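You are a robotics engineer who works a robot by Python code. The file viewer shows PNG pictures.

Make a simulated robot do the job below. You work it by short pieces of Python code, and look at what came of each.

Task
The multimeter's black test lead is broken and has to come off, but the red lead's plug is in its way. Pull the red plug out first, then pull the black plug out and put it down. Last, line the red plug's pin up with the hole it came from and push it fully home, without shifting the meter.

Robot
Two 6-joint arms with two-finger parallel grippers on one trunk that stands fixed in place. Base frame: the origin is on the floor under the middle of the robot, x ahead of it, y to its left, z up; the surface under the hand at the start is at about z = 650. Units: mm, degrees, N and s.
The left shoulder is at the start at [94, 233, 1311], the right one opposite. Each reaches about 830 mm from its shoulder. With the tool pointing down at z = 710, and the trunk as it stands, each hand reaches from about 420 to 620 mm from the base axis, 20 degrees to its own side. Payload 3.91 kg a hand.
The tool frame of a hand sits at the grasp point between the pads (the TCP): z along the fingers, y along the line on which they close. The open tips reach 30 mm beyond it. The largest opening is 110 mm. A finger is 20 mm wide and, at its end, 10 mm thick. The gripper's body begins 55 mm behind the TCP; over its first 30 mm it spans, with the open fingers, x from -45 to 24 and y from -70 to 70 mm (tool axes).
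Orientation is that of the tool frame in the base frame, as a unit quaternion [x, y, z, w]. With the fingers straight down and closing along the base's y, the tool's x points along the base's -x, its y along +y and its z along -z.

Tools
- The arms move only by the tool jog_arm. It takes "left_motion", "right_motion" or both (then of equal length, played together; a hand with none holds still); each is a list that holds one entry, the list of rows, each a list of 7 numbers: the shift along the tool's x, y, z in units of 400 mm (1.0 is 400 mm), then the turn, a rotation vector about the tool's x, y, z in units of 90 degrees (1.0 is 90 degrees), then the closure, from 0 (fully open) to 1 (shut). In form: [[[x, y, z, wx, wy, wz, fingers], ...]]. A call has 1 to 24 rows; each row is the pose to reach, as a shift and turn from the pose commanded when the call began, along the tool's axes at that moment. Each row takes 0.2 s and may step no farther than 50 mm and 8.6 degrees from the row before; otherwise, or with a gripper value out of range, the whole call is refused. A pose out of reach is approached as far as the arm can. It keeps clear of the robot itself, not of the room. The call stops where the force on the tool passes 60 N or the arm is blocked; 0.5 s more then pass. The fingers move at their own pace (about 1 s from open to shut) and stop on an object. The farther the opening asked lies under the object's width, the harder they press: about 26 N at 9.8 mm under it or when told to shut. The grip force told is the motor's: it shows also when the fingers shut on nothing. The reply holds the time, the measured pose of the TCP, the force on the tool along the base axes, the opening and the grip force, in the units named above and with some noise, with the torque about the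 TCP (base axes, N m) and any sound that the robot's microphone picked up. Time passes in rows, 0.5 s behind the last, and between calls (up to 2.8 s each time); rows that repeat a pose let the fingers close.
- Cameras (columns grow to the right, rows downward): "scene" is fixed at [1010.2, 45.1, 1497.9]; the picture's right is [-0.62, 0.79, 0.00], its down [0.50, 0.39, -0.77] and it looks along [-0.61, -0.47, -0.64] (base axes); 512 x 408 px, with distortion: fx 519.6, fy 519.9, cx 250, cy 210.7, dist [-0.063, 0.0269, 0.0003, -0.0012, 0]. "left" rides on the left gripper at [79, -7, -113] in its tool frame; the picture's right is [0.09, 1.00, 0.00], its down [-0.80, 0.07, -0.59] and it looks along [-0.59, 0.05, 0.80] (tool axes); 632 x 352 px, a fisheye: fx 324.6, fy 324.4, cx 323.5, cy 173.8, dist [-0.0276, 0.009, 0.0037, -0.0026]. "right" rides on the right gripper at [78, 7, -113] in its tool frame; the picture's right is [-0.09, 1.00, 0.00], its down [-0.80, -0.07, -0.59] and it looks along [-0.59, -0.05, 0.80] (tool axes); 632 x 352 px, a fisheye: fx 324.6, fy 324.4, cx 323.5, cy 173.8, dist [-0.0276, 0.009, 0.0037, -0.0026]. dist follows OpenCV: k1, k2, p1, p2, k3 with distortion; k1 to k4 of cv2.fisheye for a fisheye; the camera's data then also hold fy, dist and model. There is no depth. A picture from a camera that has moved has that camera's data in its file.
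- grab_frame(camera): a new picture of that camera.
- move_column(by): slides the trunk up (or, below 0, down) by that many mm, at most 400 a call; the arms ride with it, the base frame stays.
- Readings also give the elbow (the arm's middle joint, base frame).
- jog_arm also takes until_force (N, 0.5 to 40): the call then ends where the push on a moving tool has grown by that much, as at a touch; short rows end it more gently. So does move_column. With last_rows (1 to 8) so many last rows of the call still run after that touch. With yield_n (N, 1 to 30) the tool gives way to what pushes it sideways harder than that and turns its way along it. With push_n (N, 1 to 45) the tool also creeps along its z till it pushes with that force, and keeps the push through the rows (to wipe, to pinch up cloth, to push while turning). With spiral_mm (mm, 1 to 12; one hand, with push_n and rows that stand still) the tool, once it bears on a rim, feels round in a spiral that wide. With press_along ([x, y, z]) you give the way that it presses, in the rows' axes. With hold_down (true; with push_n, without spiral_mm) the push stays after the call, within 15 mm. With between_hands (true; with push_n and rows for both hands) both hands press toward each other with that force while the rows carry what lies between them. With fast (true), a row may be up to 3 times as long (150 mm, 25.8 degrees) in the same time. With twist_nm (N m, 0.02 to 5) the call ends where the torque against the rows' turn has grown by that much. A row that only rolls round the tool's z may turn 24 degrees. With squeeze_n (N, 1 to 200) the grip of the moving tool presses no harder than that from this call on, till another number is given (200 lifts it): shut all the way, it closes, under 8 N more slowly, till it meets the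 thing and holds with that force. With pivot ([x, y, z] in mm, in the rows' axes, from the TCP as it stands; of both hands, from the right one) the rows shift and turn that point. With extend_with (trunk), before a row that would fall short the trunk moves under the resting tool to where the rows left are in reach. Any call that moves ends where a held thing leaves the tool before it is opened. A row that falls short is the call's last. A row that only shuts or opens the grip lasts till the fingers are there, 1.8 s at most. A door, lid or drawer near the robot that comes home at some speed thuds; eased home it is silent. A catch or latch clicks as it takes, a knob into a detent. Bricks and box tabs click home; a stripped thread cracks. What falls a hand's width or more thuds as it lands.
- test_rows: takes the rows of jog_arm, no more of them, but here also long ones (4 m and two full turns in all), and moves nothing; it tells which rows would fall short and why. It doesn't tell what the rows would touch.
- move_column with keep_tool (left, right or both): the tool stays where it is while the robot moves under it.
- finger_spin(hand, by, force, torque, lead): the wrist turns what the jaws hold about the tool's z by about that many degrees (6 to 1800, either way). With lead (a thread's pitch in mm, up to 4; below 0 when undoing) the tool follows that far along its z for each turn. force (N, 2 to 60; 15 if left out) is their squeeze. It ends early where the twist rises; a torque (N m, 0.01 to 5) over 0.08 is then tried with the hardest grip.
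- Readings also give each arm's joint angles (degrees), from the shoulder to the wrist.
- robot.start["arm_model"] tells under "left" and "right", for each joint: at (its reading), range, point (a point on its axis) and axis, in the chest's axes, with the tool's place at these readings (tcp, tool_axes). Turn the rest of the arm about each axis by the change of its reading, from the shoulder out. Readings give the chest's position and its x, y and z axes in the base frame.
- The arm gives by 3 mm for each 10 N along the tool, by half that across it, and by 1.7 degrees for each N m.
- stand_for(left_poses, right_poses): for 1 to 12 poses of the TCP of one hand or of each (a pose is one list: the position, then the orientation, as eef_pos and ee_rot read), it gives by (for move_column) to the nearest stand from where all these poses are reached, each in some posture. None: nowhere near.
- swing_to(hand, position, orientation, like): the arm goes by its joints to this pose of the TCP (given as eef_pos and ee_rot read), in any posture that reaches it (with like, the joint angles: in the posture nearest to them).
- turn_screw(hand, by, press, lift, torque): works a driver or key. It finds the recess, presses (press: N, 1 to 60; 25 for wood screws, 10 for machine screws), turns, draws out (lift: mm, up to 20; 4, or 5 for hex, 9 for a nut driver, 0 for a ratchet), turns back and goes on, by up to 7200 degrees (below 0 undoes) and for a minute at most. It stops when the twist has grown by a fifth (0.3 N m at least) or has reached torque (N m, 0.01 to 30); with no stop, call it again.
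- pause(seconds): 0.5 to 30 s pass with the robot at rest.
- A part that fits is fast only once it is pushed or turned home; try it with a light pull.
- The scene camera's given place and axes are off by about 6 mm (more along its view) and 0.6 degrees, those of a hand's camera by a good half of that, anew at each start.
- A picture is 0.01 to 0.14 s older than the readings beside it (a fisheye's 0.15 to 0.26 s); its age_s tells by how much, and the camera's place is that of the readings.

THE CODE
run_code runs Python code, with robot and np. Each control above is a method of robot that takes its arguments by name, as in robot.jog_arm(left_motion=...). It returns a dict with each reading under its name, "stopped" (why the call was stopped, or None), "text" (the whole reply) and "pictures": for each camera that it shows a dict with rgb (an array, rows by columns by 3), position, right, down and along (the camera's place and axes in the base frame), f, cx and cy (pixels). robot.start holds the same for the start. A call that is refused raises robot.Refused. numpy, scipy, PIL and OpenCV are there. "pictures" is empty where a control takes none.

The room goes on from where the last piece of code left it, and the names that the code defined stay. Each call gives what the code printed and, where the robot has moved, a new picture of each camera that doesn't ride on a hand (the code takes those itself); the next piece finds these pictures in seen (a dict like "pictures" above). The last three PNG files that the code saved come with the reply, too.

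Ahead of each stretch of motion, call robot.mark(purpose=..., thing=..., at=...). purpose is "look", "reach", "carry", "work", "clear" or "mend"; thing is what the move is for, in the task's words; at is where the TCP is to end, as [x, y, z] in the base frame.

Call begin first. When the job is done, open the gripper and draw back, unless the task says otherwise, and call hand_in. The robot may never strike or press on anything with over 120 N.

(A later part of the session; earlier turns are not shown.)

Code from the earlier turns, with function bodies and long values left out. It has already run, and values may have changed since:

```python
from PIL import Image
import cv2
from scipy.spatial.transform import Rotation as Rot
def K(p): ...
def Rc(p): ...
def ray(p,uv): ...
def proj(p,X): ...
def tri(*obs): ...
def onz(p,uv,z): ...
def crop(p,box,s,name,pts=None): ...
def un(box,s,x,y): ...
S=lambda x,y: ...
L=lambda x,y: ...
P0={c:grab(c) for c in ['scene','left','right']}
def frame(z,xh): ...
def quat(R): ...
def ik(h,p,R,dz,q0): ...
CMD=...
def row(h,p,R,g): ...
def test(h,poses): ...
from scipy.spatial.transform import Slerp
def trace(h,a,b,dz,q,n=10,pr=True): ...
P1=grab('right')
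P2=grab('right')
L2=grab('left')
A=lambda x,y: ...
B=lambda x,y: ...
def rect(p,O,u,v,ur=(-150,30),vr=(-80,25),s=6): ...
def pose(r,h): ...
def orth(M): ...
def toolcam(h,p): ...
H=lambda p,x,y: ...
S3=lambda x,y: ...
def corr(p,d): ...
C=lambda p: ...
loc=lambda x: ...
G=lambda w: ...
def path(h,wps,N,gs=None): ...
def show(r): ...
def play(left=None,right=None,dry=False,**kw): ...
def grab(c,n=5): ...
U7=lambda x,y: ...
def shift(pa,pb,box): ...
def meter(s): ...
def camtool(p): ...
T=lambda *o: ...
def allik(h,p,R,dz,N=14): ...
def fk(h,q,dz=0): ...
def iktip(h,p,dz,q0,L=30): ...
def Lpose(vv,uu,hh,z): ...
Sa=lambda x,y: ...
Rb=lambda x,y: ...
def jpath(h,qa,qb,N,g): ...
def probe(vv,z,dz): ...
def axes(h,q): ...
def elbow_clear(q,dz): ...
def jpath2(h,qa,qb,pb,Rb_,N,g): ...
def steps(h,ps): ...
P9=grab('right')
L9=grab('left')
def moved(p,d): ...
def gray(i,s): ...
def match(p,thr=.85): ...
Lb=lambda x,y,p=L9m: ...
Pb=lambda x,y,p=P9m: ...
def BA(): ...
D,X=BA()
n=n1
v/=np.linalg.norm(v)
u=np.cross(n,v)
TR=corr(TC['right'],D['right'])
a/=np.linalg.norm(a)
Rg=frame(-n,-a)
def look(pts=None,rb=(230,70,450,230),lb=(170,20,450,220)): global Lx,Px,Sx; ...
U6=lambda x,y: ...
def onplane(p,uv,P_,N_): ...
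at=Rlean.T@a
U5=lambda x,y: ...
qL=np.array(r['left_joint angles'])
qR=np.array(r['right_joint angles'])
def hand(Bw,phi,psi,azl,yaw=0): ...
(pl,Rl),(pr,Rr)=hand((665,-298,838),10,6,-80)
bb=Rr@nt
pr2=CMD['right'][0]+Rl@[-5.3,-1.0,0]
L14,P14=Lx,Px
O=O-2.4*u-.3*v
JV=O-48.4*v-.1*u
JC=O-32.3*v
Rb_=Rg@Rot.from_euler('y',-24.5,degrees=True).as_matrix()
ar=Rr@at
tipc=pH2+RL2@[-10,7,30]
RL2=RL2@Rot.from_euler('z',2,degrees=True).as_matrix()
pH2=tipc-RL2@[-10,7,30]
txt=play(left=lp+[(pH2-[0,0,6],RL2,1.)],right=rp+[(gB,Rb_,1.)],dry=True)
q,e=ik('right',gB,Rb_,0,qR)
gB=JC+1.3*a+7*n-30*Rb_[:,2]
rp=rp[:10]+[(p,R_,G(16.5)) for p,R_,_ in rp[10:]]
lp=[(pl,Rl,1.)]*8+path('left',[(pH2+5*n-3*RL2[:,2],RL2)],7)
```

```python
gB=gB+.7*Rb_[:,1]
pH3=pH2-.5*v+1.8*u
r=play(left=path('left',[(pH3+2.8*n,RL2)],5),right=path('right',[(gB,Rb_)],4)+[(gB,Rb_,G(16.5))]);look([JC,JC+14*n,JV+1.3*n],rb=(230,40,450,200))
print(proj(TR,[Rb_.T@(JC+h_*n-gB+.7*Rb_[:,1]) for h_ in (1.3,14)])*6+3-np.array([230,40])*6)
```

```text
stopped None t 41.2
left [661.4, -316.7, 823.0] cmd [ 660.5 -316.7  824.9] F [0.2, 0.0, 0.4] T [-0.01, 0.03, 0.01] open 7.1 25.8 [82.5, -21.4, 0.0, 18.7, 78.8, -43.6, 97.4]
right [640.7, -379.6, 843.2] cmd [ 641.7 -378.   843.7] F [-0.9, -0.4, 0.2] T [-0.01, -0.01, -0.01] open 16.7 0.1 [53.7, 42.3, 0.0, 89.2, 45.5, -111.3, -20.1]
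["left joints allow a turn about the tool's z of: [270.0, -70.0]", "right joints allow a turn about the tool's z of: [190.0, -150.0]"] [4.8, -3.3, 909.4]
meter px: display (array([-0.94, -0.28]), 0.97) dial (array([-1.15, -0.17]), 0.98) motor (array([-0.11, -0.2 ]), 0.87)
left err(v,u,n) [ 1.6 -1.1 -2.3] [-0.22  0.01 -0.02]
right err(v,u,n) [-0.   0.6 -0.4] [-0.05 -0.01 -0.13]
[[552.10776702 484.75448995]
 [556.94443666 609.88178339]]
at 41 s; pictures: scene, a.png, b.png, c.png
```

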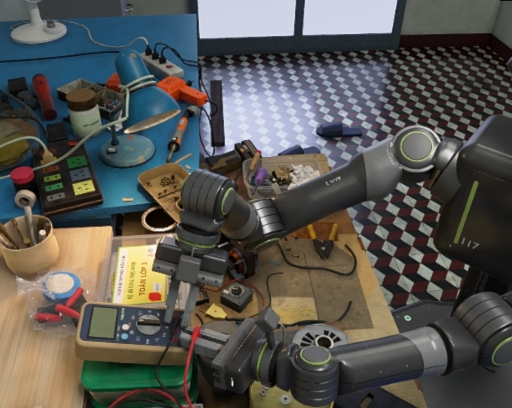

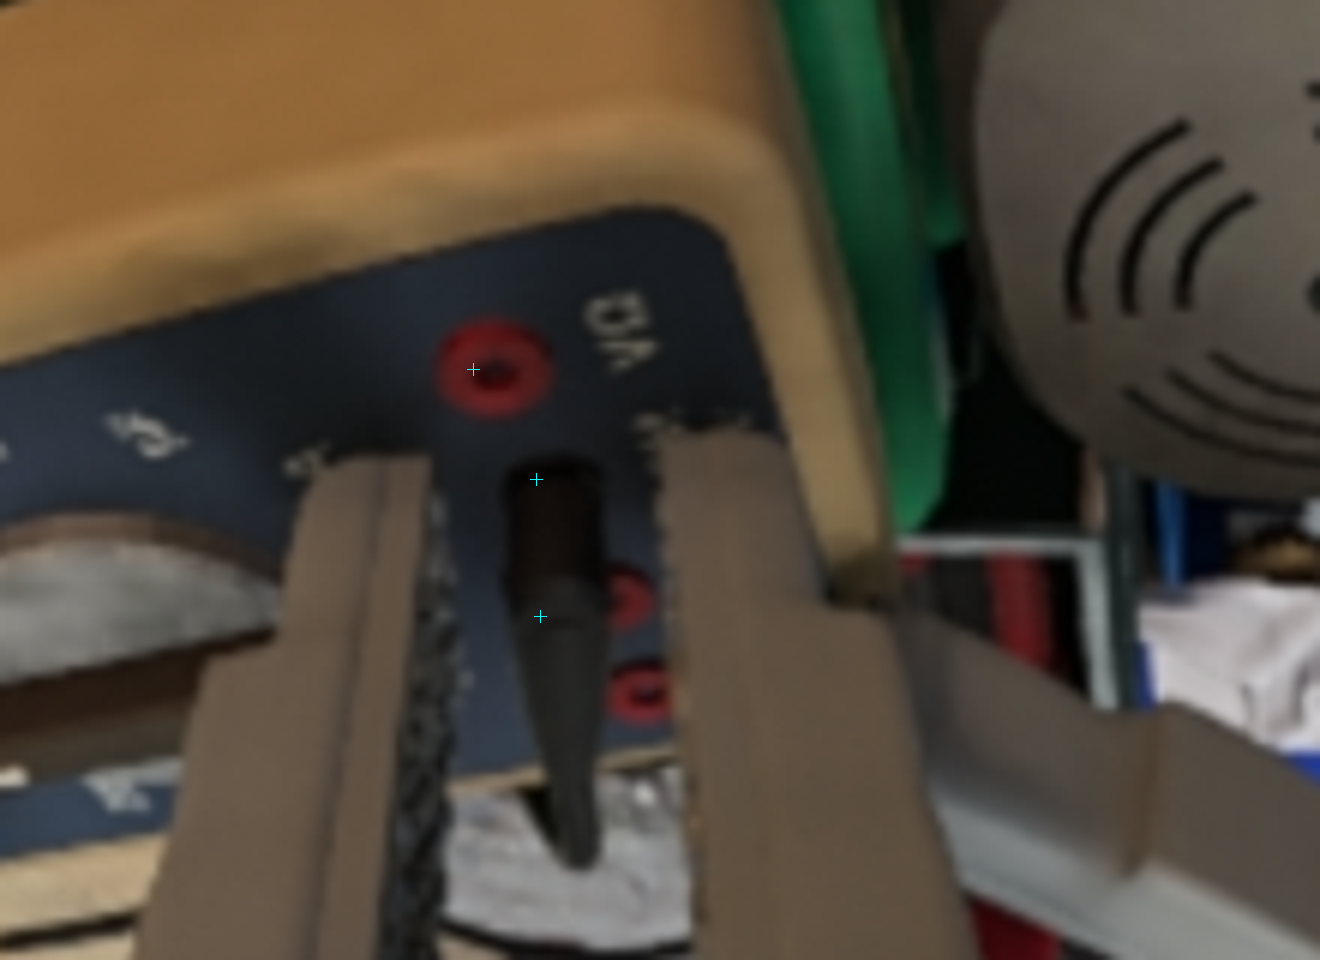

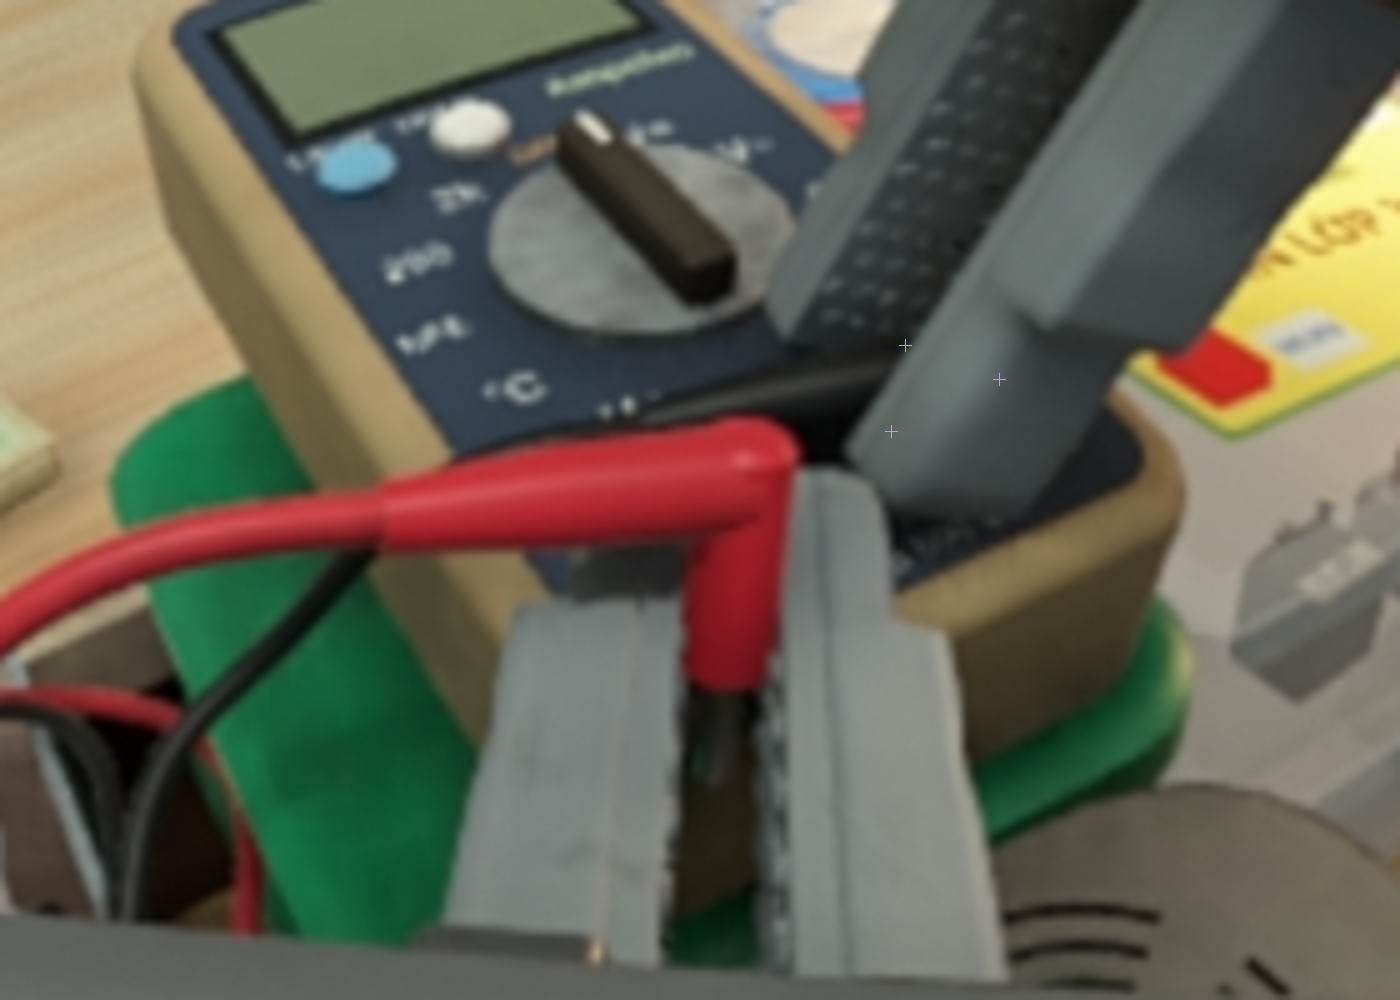

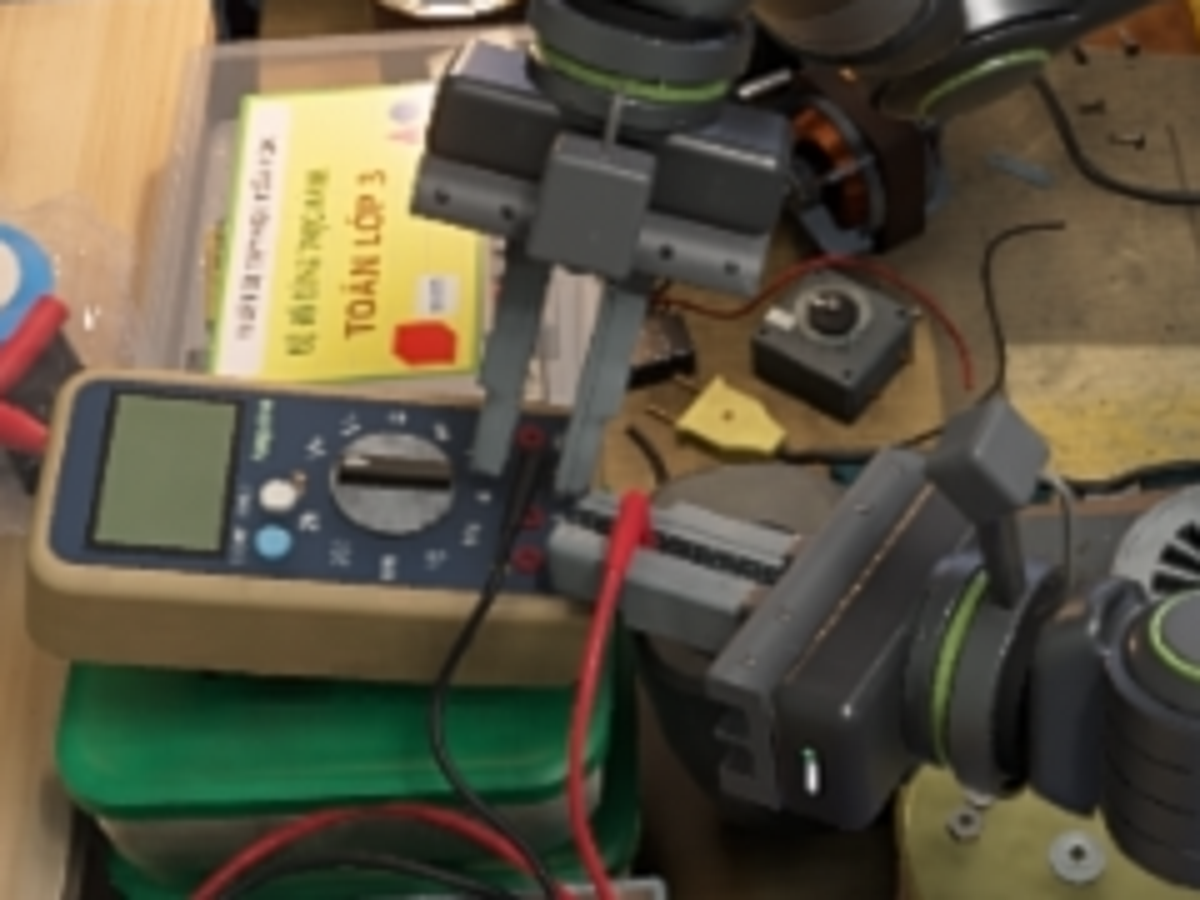

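```python
gB=gB+.6*Rb_[:,1]
r=play(left=[(pH3+h_*n,RL2,1.) for h_ in (2,1.2,.4,-.3)],right=[(gB,Rb_,1.)]*4);look(rb=(230,40,450,200))
```

```text
stopped None t 42.7
left [662.9, -318.4, 821.9] cmd [ 661.  -317.2  821.8] F [-1.2, 0.5, 0.7] T [-0.01, -0.02, -0.01] open 7.1 26.3 [84.1, -21.2, 0.0, 15.4, 81.9, -43.1, 94.5]
right [641.5, -379.0, 842.2] cmd [ 641.4 -377.5  843.6] F [0.8, -1.6, -0.1] T [-0.02, -0.01, -0.01] open 7.7 26.5 [53.7, 42.2, 0.0, 89.2, 45.4, -111.4, -20.0]
["left joints allow a turn about the tool's z of: [270.0, -80.0]", "right joints allow a turn about the tool's z of: [190.0, -150.0]"] [4.6, -3.2, 909.4]
meter px: display (array([-0.59, -0.35]), 0.97) dial (array([-0.73, -0.18]), 0.98) motor (array([-0.1 , -0.22]), 0.87)
left err(v,u,n) [ 0.1 -2.   0.8] [-0.2   0.21  0.01]
right err(v,u,n) [-0.2 -0.6  0.9] [-0.09  0.03 -0.1 ]
at 43 s; pictures: scene, a.png, b.png, c.png
```

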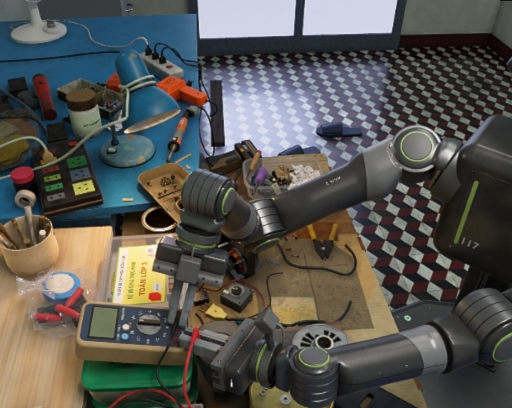

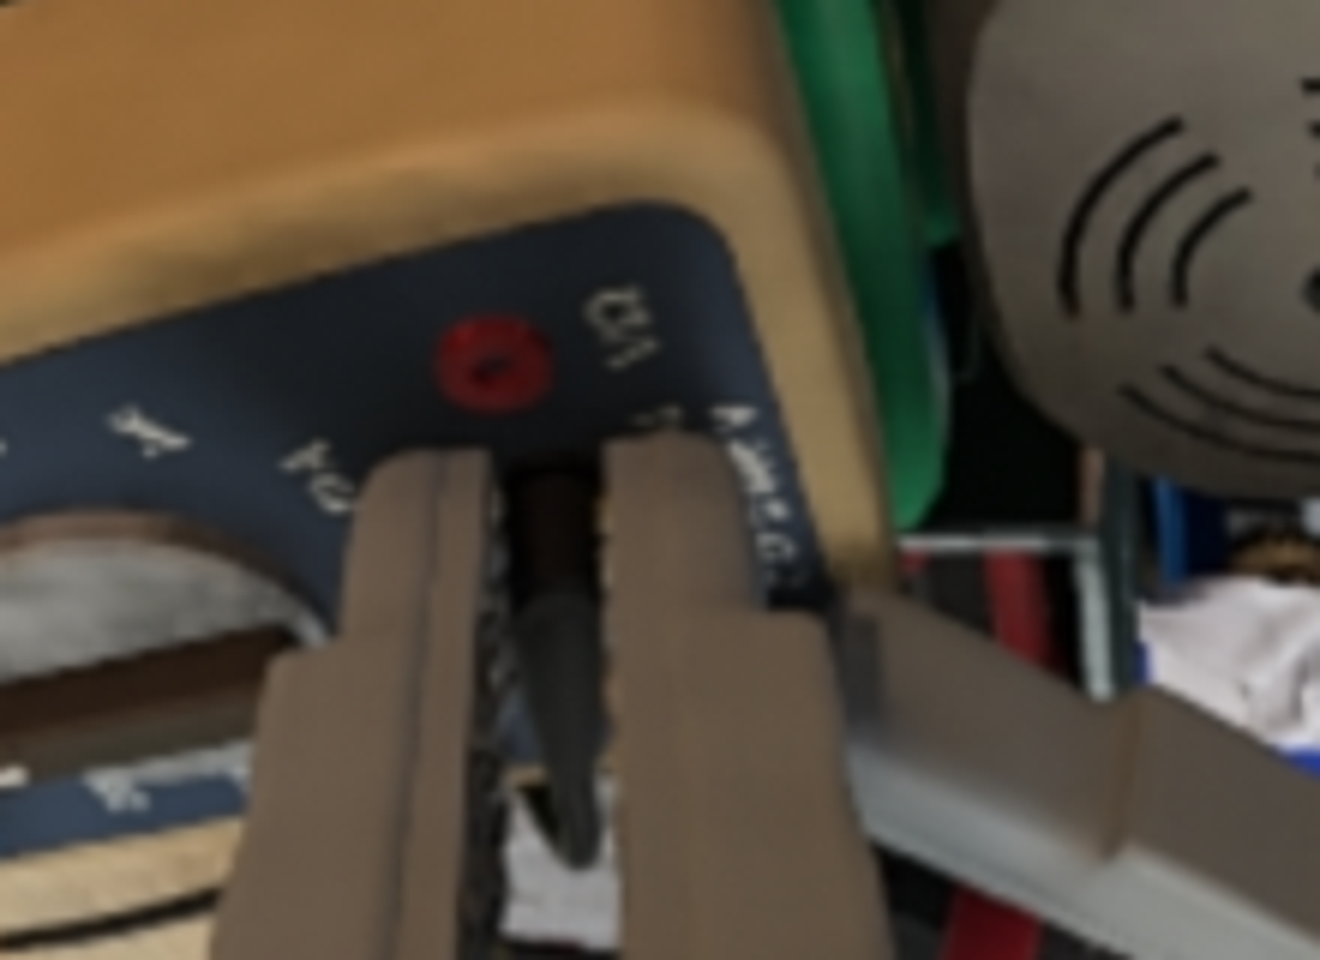

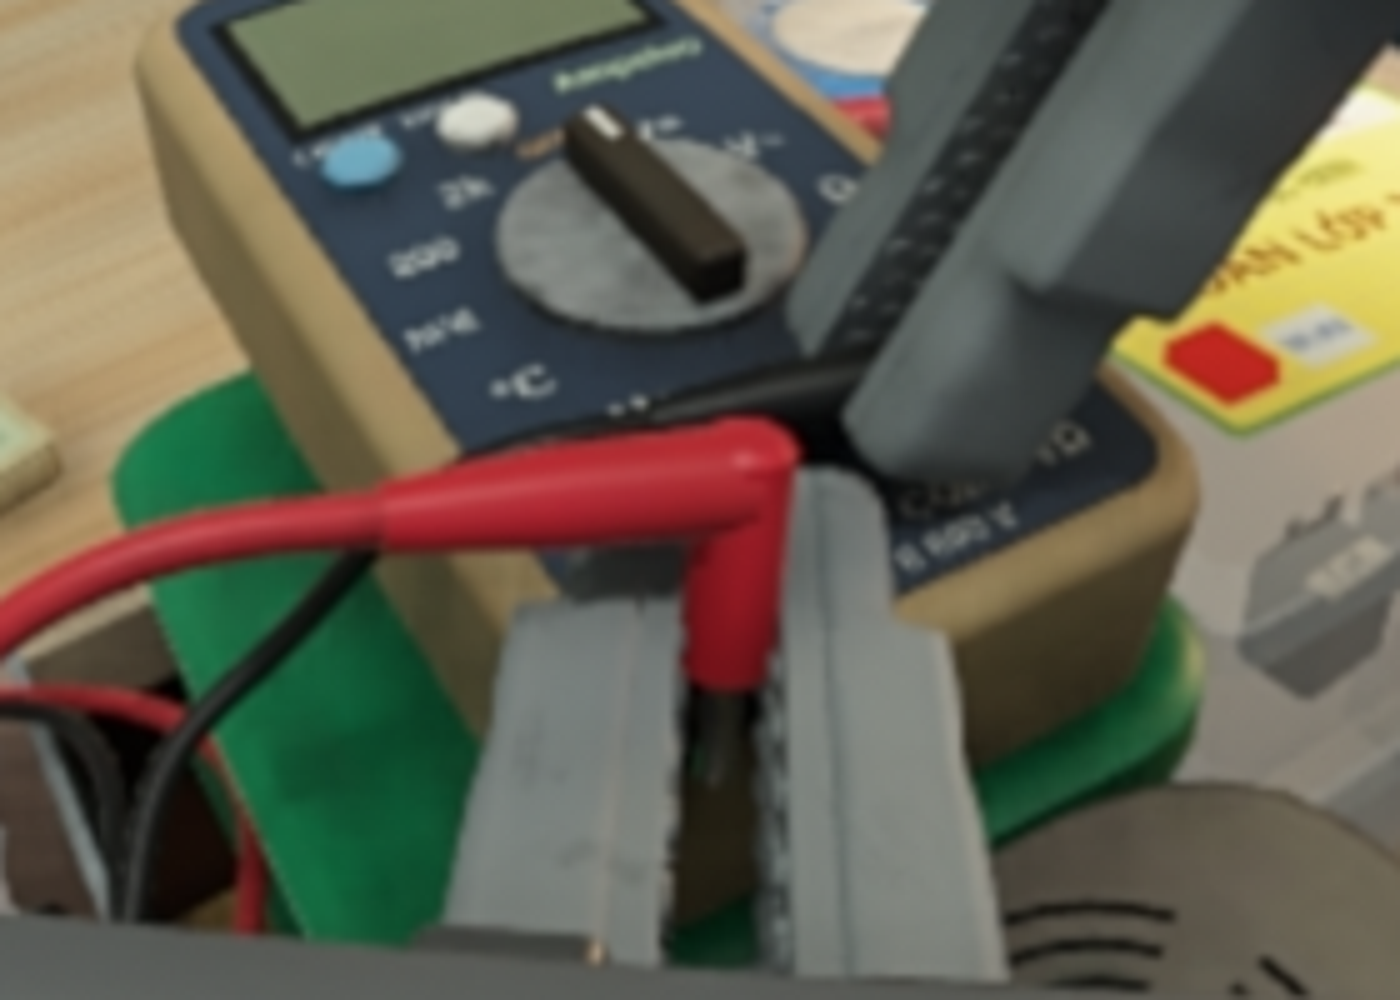

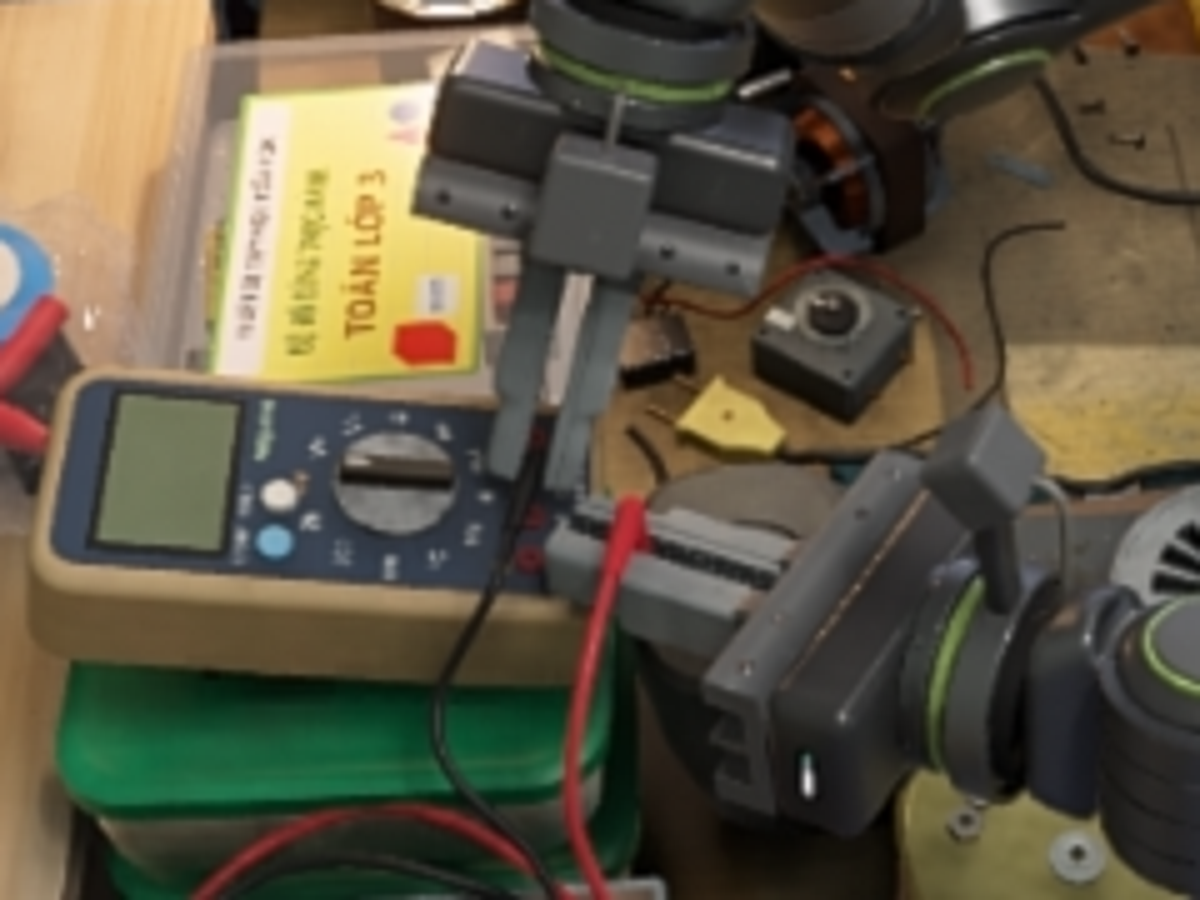

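```python
robot.mark(purpose='work',thing='black plug',at=[float(x) for x in gB+25*n])
ez=np.array([0,0,1.])
r=play(left=[(pH3-d*ez,RL2,1.) for d in (2.5,4.5,5.8,6.5,6.5,6.5)],right=[(gB+d*n,Rb_,1.) for d in (0,.7,2.2,4,5.8,7.5)]);look(rb=(230,40,450,200))
```

```text
stopped None t 44.3
left [663.2, -316.9, 820.9] cmd [ 660.9 -317.1  815.6] F [-0.6, 0.0, 10.6] T [-0.31, 0.01, -0.03] open 7.1 26.1 [84.5, -21.2, 0.0, 14.3, 84.0, -42.8, 92.5]
right [638.7, -375.4, 850.8] cmd [ 640.3 -376.3  850.9] F [-0.3, 0.4, -1.0] T [0.03, 0.01, 0.04] open 7.7 25.6 [55.0, 42.3, 0.0, 88.9, 45.7, -112.5, -19.7]
["left joints allow a turn about the tool's z of: [260.0, -80.0]", "right joints allow a turn about the tool's z of: [190.0, -150.0]", 'heard: pop'] [3.4, -1.4, 907.0]
meter px: display (array([-0.31, -0.27]), 0.98) dial (array([-0.44,  0.09]), 0.99) motor (array([-0.11, -0.23]), 0.87)
left err(v,u,n) [ 0.8 -2.5  5.4] [-0.03  0.95  0.06]
right err(v,u,n) [0.6 1.2 1.9] [-0.17 -0.01 -0.17]
at 44 s; pictures: scene, a.png, b.png, c.png
```

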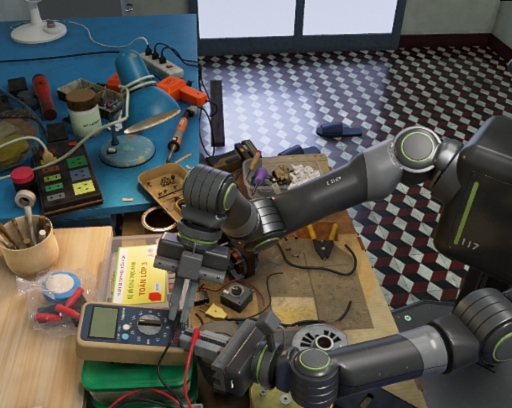

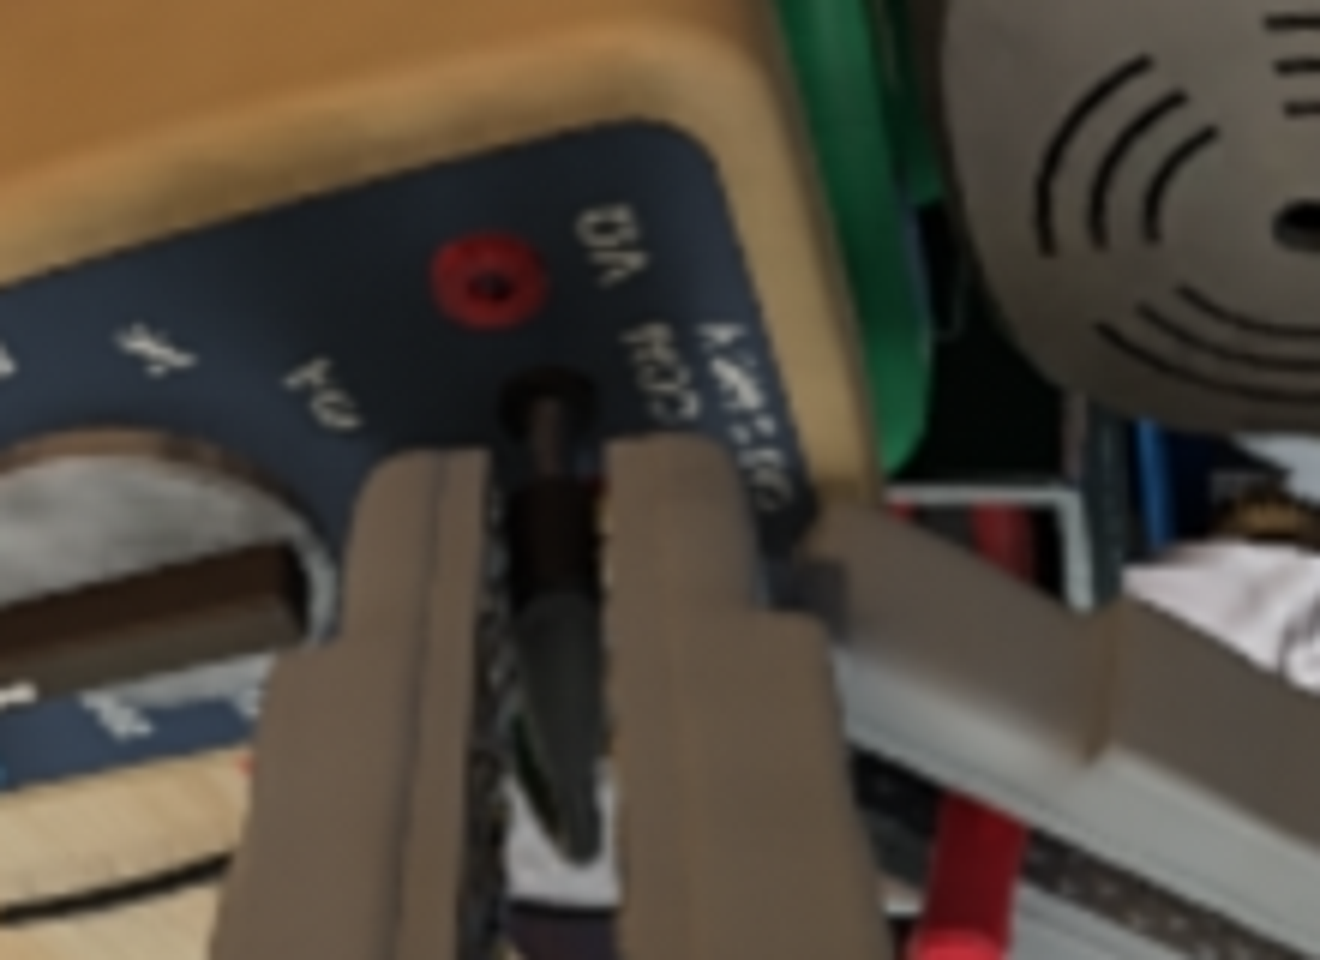

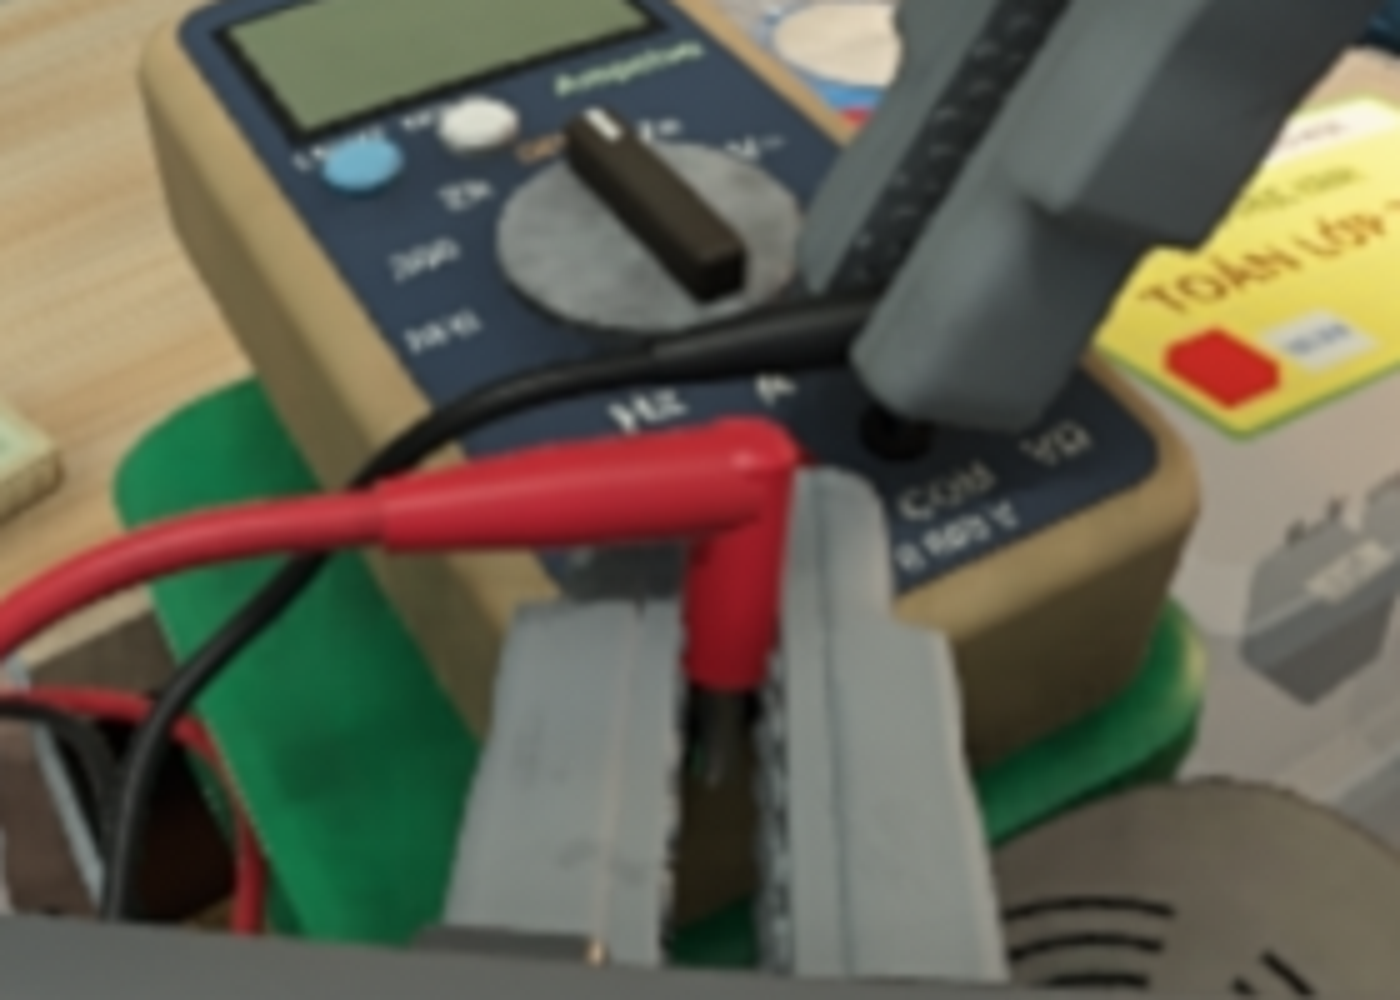

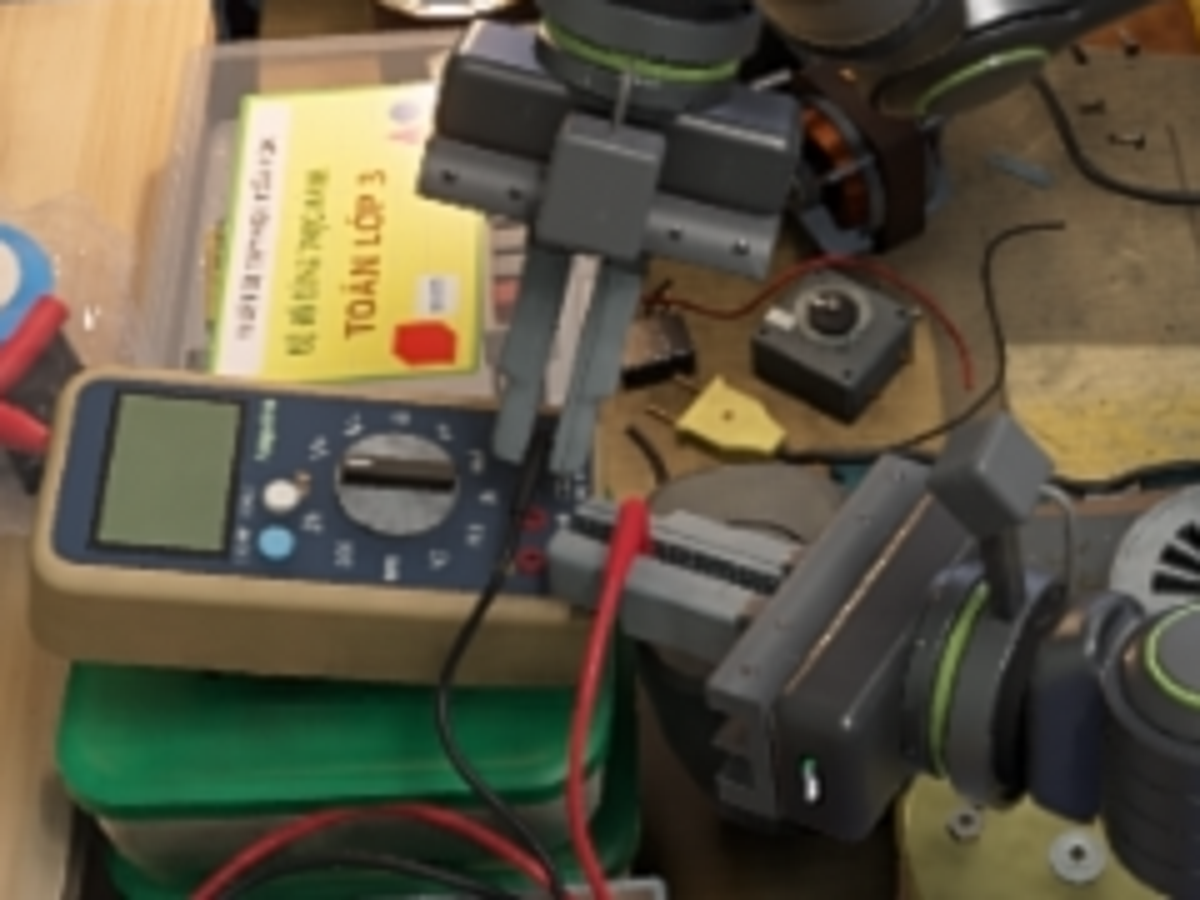

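```python
print('tie',T(A(603,1020),Pb(205,711,P9)),'tag',X['tag'],'tag base',T(Lb(141,527,L9),L(620,925)))
print('meter foot',O+17*v+22*u-40*n, 'lid',onplane(C(P0['scene']),un((40,260),6,860,630),O+18*v,v))
def topmap(p,z,xr=(660,900),yr=(-520,-240),s=3):
    im_=rect(C(p),np.array([0,0,z]),np.array([1.,0,0]),np.array([0,-1.,0]),xr,(-yr[1],-yr[0]),s).copy()
    for x in range(xr[0]+20,xr[1],40):
        for y in range(yr[0]+20,yr[1],40):
            c_=((x-xr[0])*s,(yr[1]-y)*s);cv2.drawMarker(im_,c_,(0,255,255),cv2.MARKER_CROSS,6,1);cv2.putText(im_,f'{x},{y}',(c_[0]+3,c_[1]-3),0,.35,(255,255,255))
    return im_
Image.fromarray(np.hstack([topmap(P1,720),topmap(L9,720)])).save('a.png')
Image.fromarray(np.hstack([topmap(P0['scene'],765),topmap(L9,765)])).save('b.png')
```

```text
tie (array([ 868.6, -356.5,  812.4]), [30.6, 30.6]) tag [ 909.73389014 -475.68039441  730.81645066] tag base (array([ 902.1, -444. ,  717. ]), [1.9, 1.9])
meter foot [ 683.09441182 -334.95050138  766.80011237] lid [ 686.5 -337.1  767.3]
at 44 s; pictures: a.png, b.png
```

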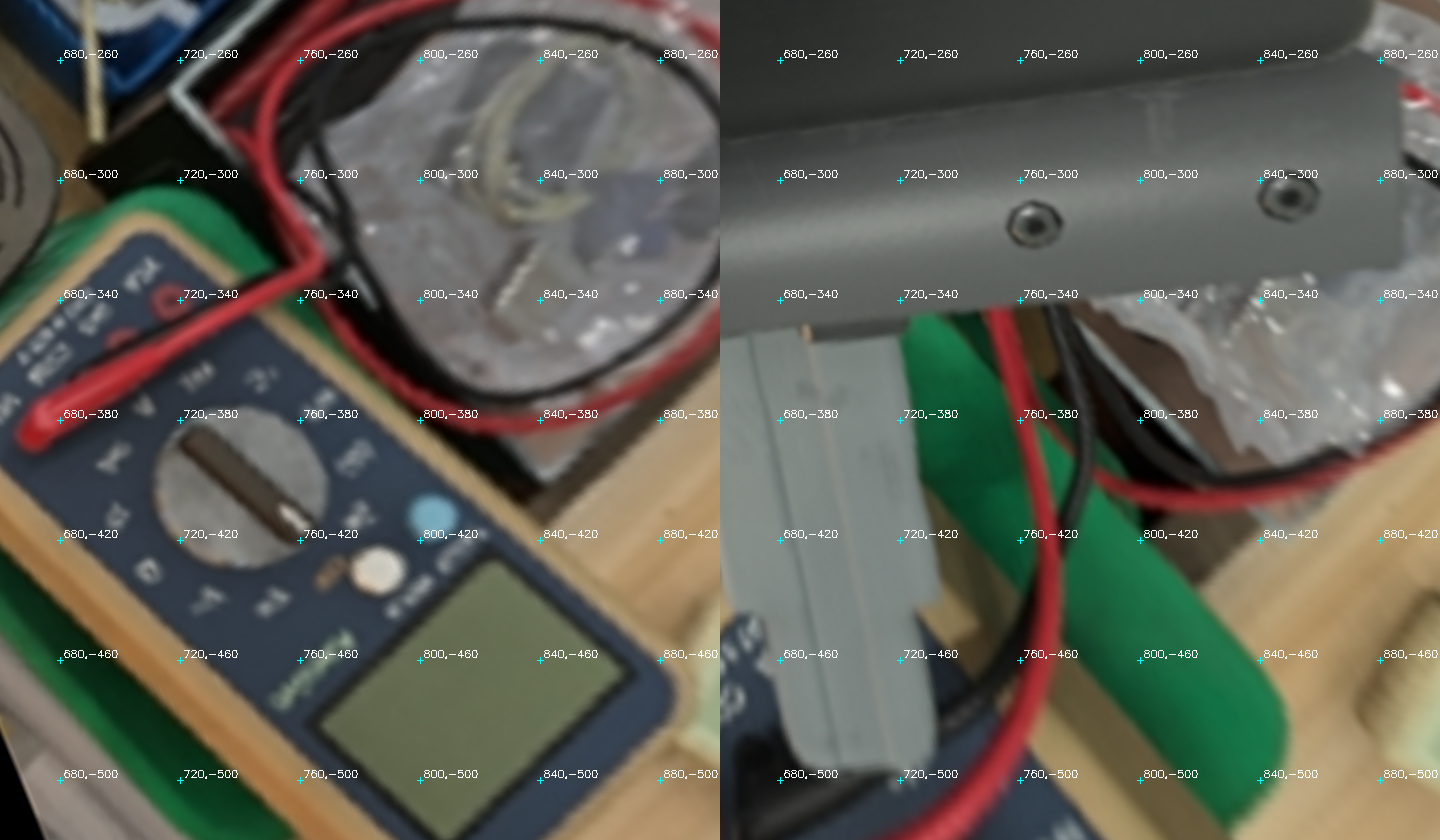

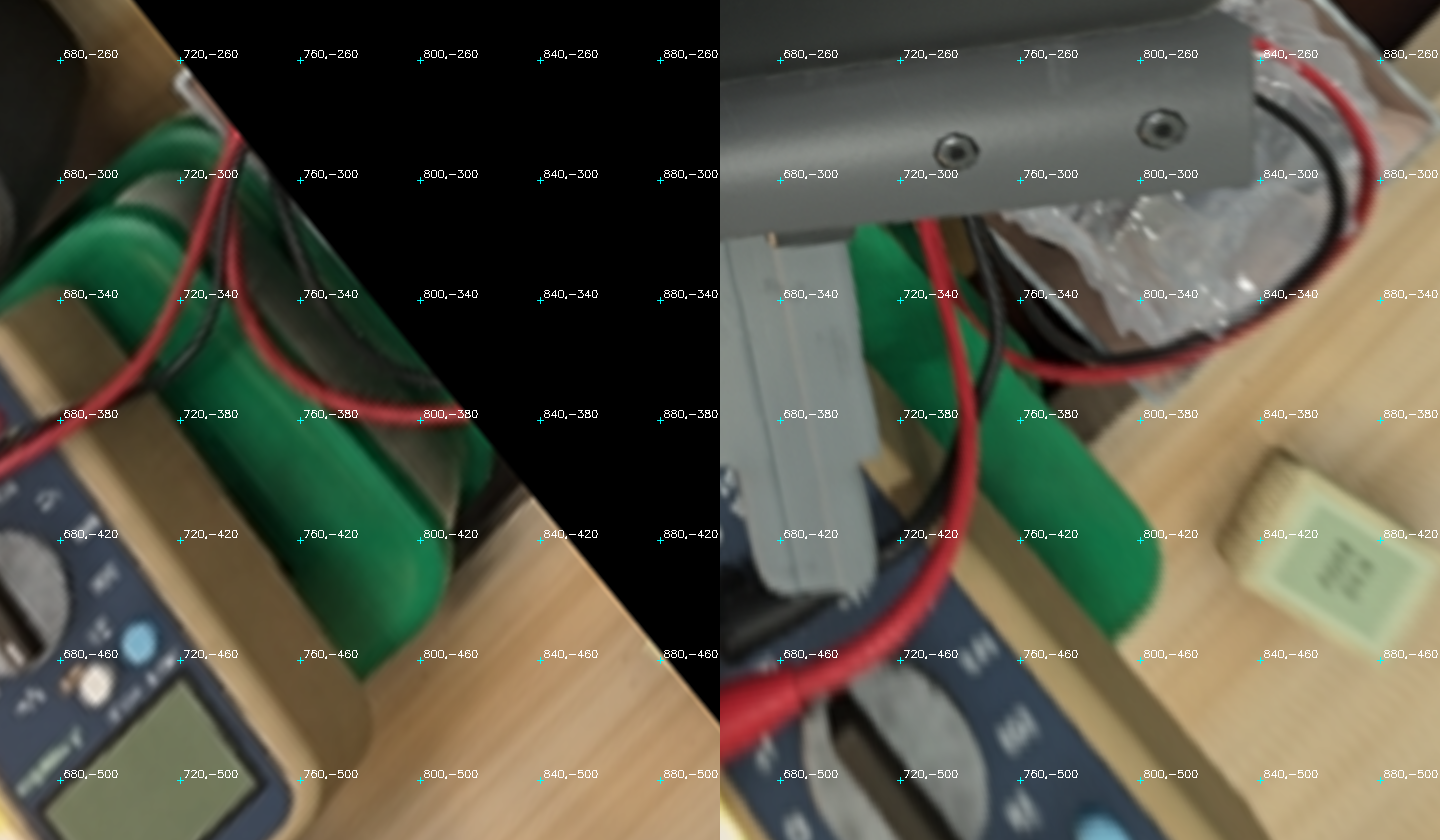

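```python
print('probe tip',T(A(1084,815),B(1337,1028),Pb(1018,543,P9)),'guard',T(A(1062,735),B(1325,960),Pb(1008,478,P9)))
print('far corner',T(A(1157,946),Pb(1090,692,P9)),'near',X['carton'])
for nm,xy in [('c3',(660,1015)),('c4',(487,650))]: print(nm,onz(C(P1),A(*xy)[1],737))
print('bench corner',T(H(P0['left'],533,207),H(L2,511,272)))
for i,z in enumerate([715,735]):
    Image.fromarray(np.vstack([np.hstack([topmap(p,z,(700,900),(-380,-180)) for p in ps]) for ps in ([P1,P2,P0['left']],[P9,L9,P14])])).resize((1500,1000)).save('ab'[i]+'.png')
```

```text
probe tip (array([ 799.6, -213.8,  717.1]), [3.1, 3.1, 2.4]) guard (array([ 777.7, -234.6,  718.4]), [1.0, 0.9, 1.7])
far corner (array([ 817.2, -172.8,  739.8]), [1.8, 1.8]) near [ 709.33552207 -276.8272399   739.64803804]
c3 [ 938.3 -292.2  737. ]
c4 [ 829.4 -399.1  737. ]
bench corner (array([ 763.9, -109.2,  616.9]), [0.1, 0.1])
at 44 s; pictures: a.png, b.png
```

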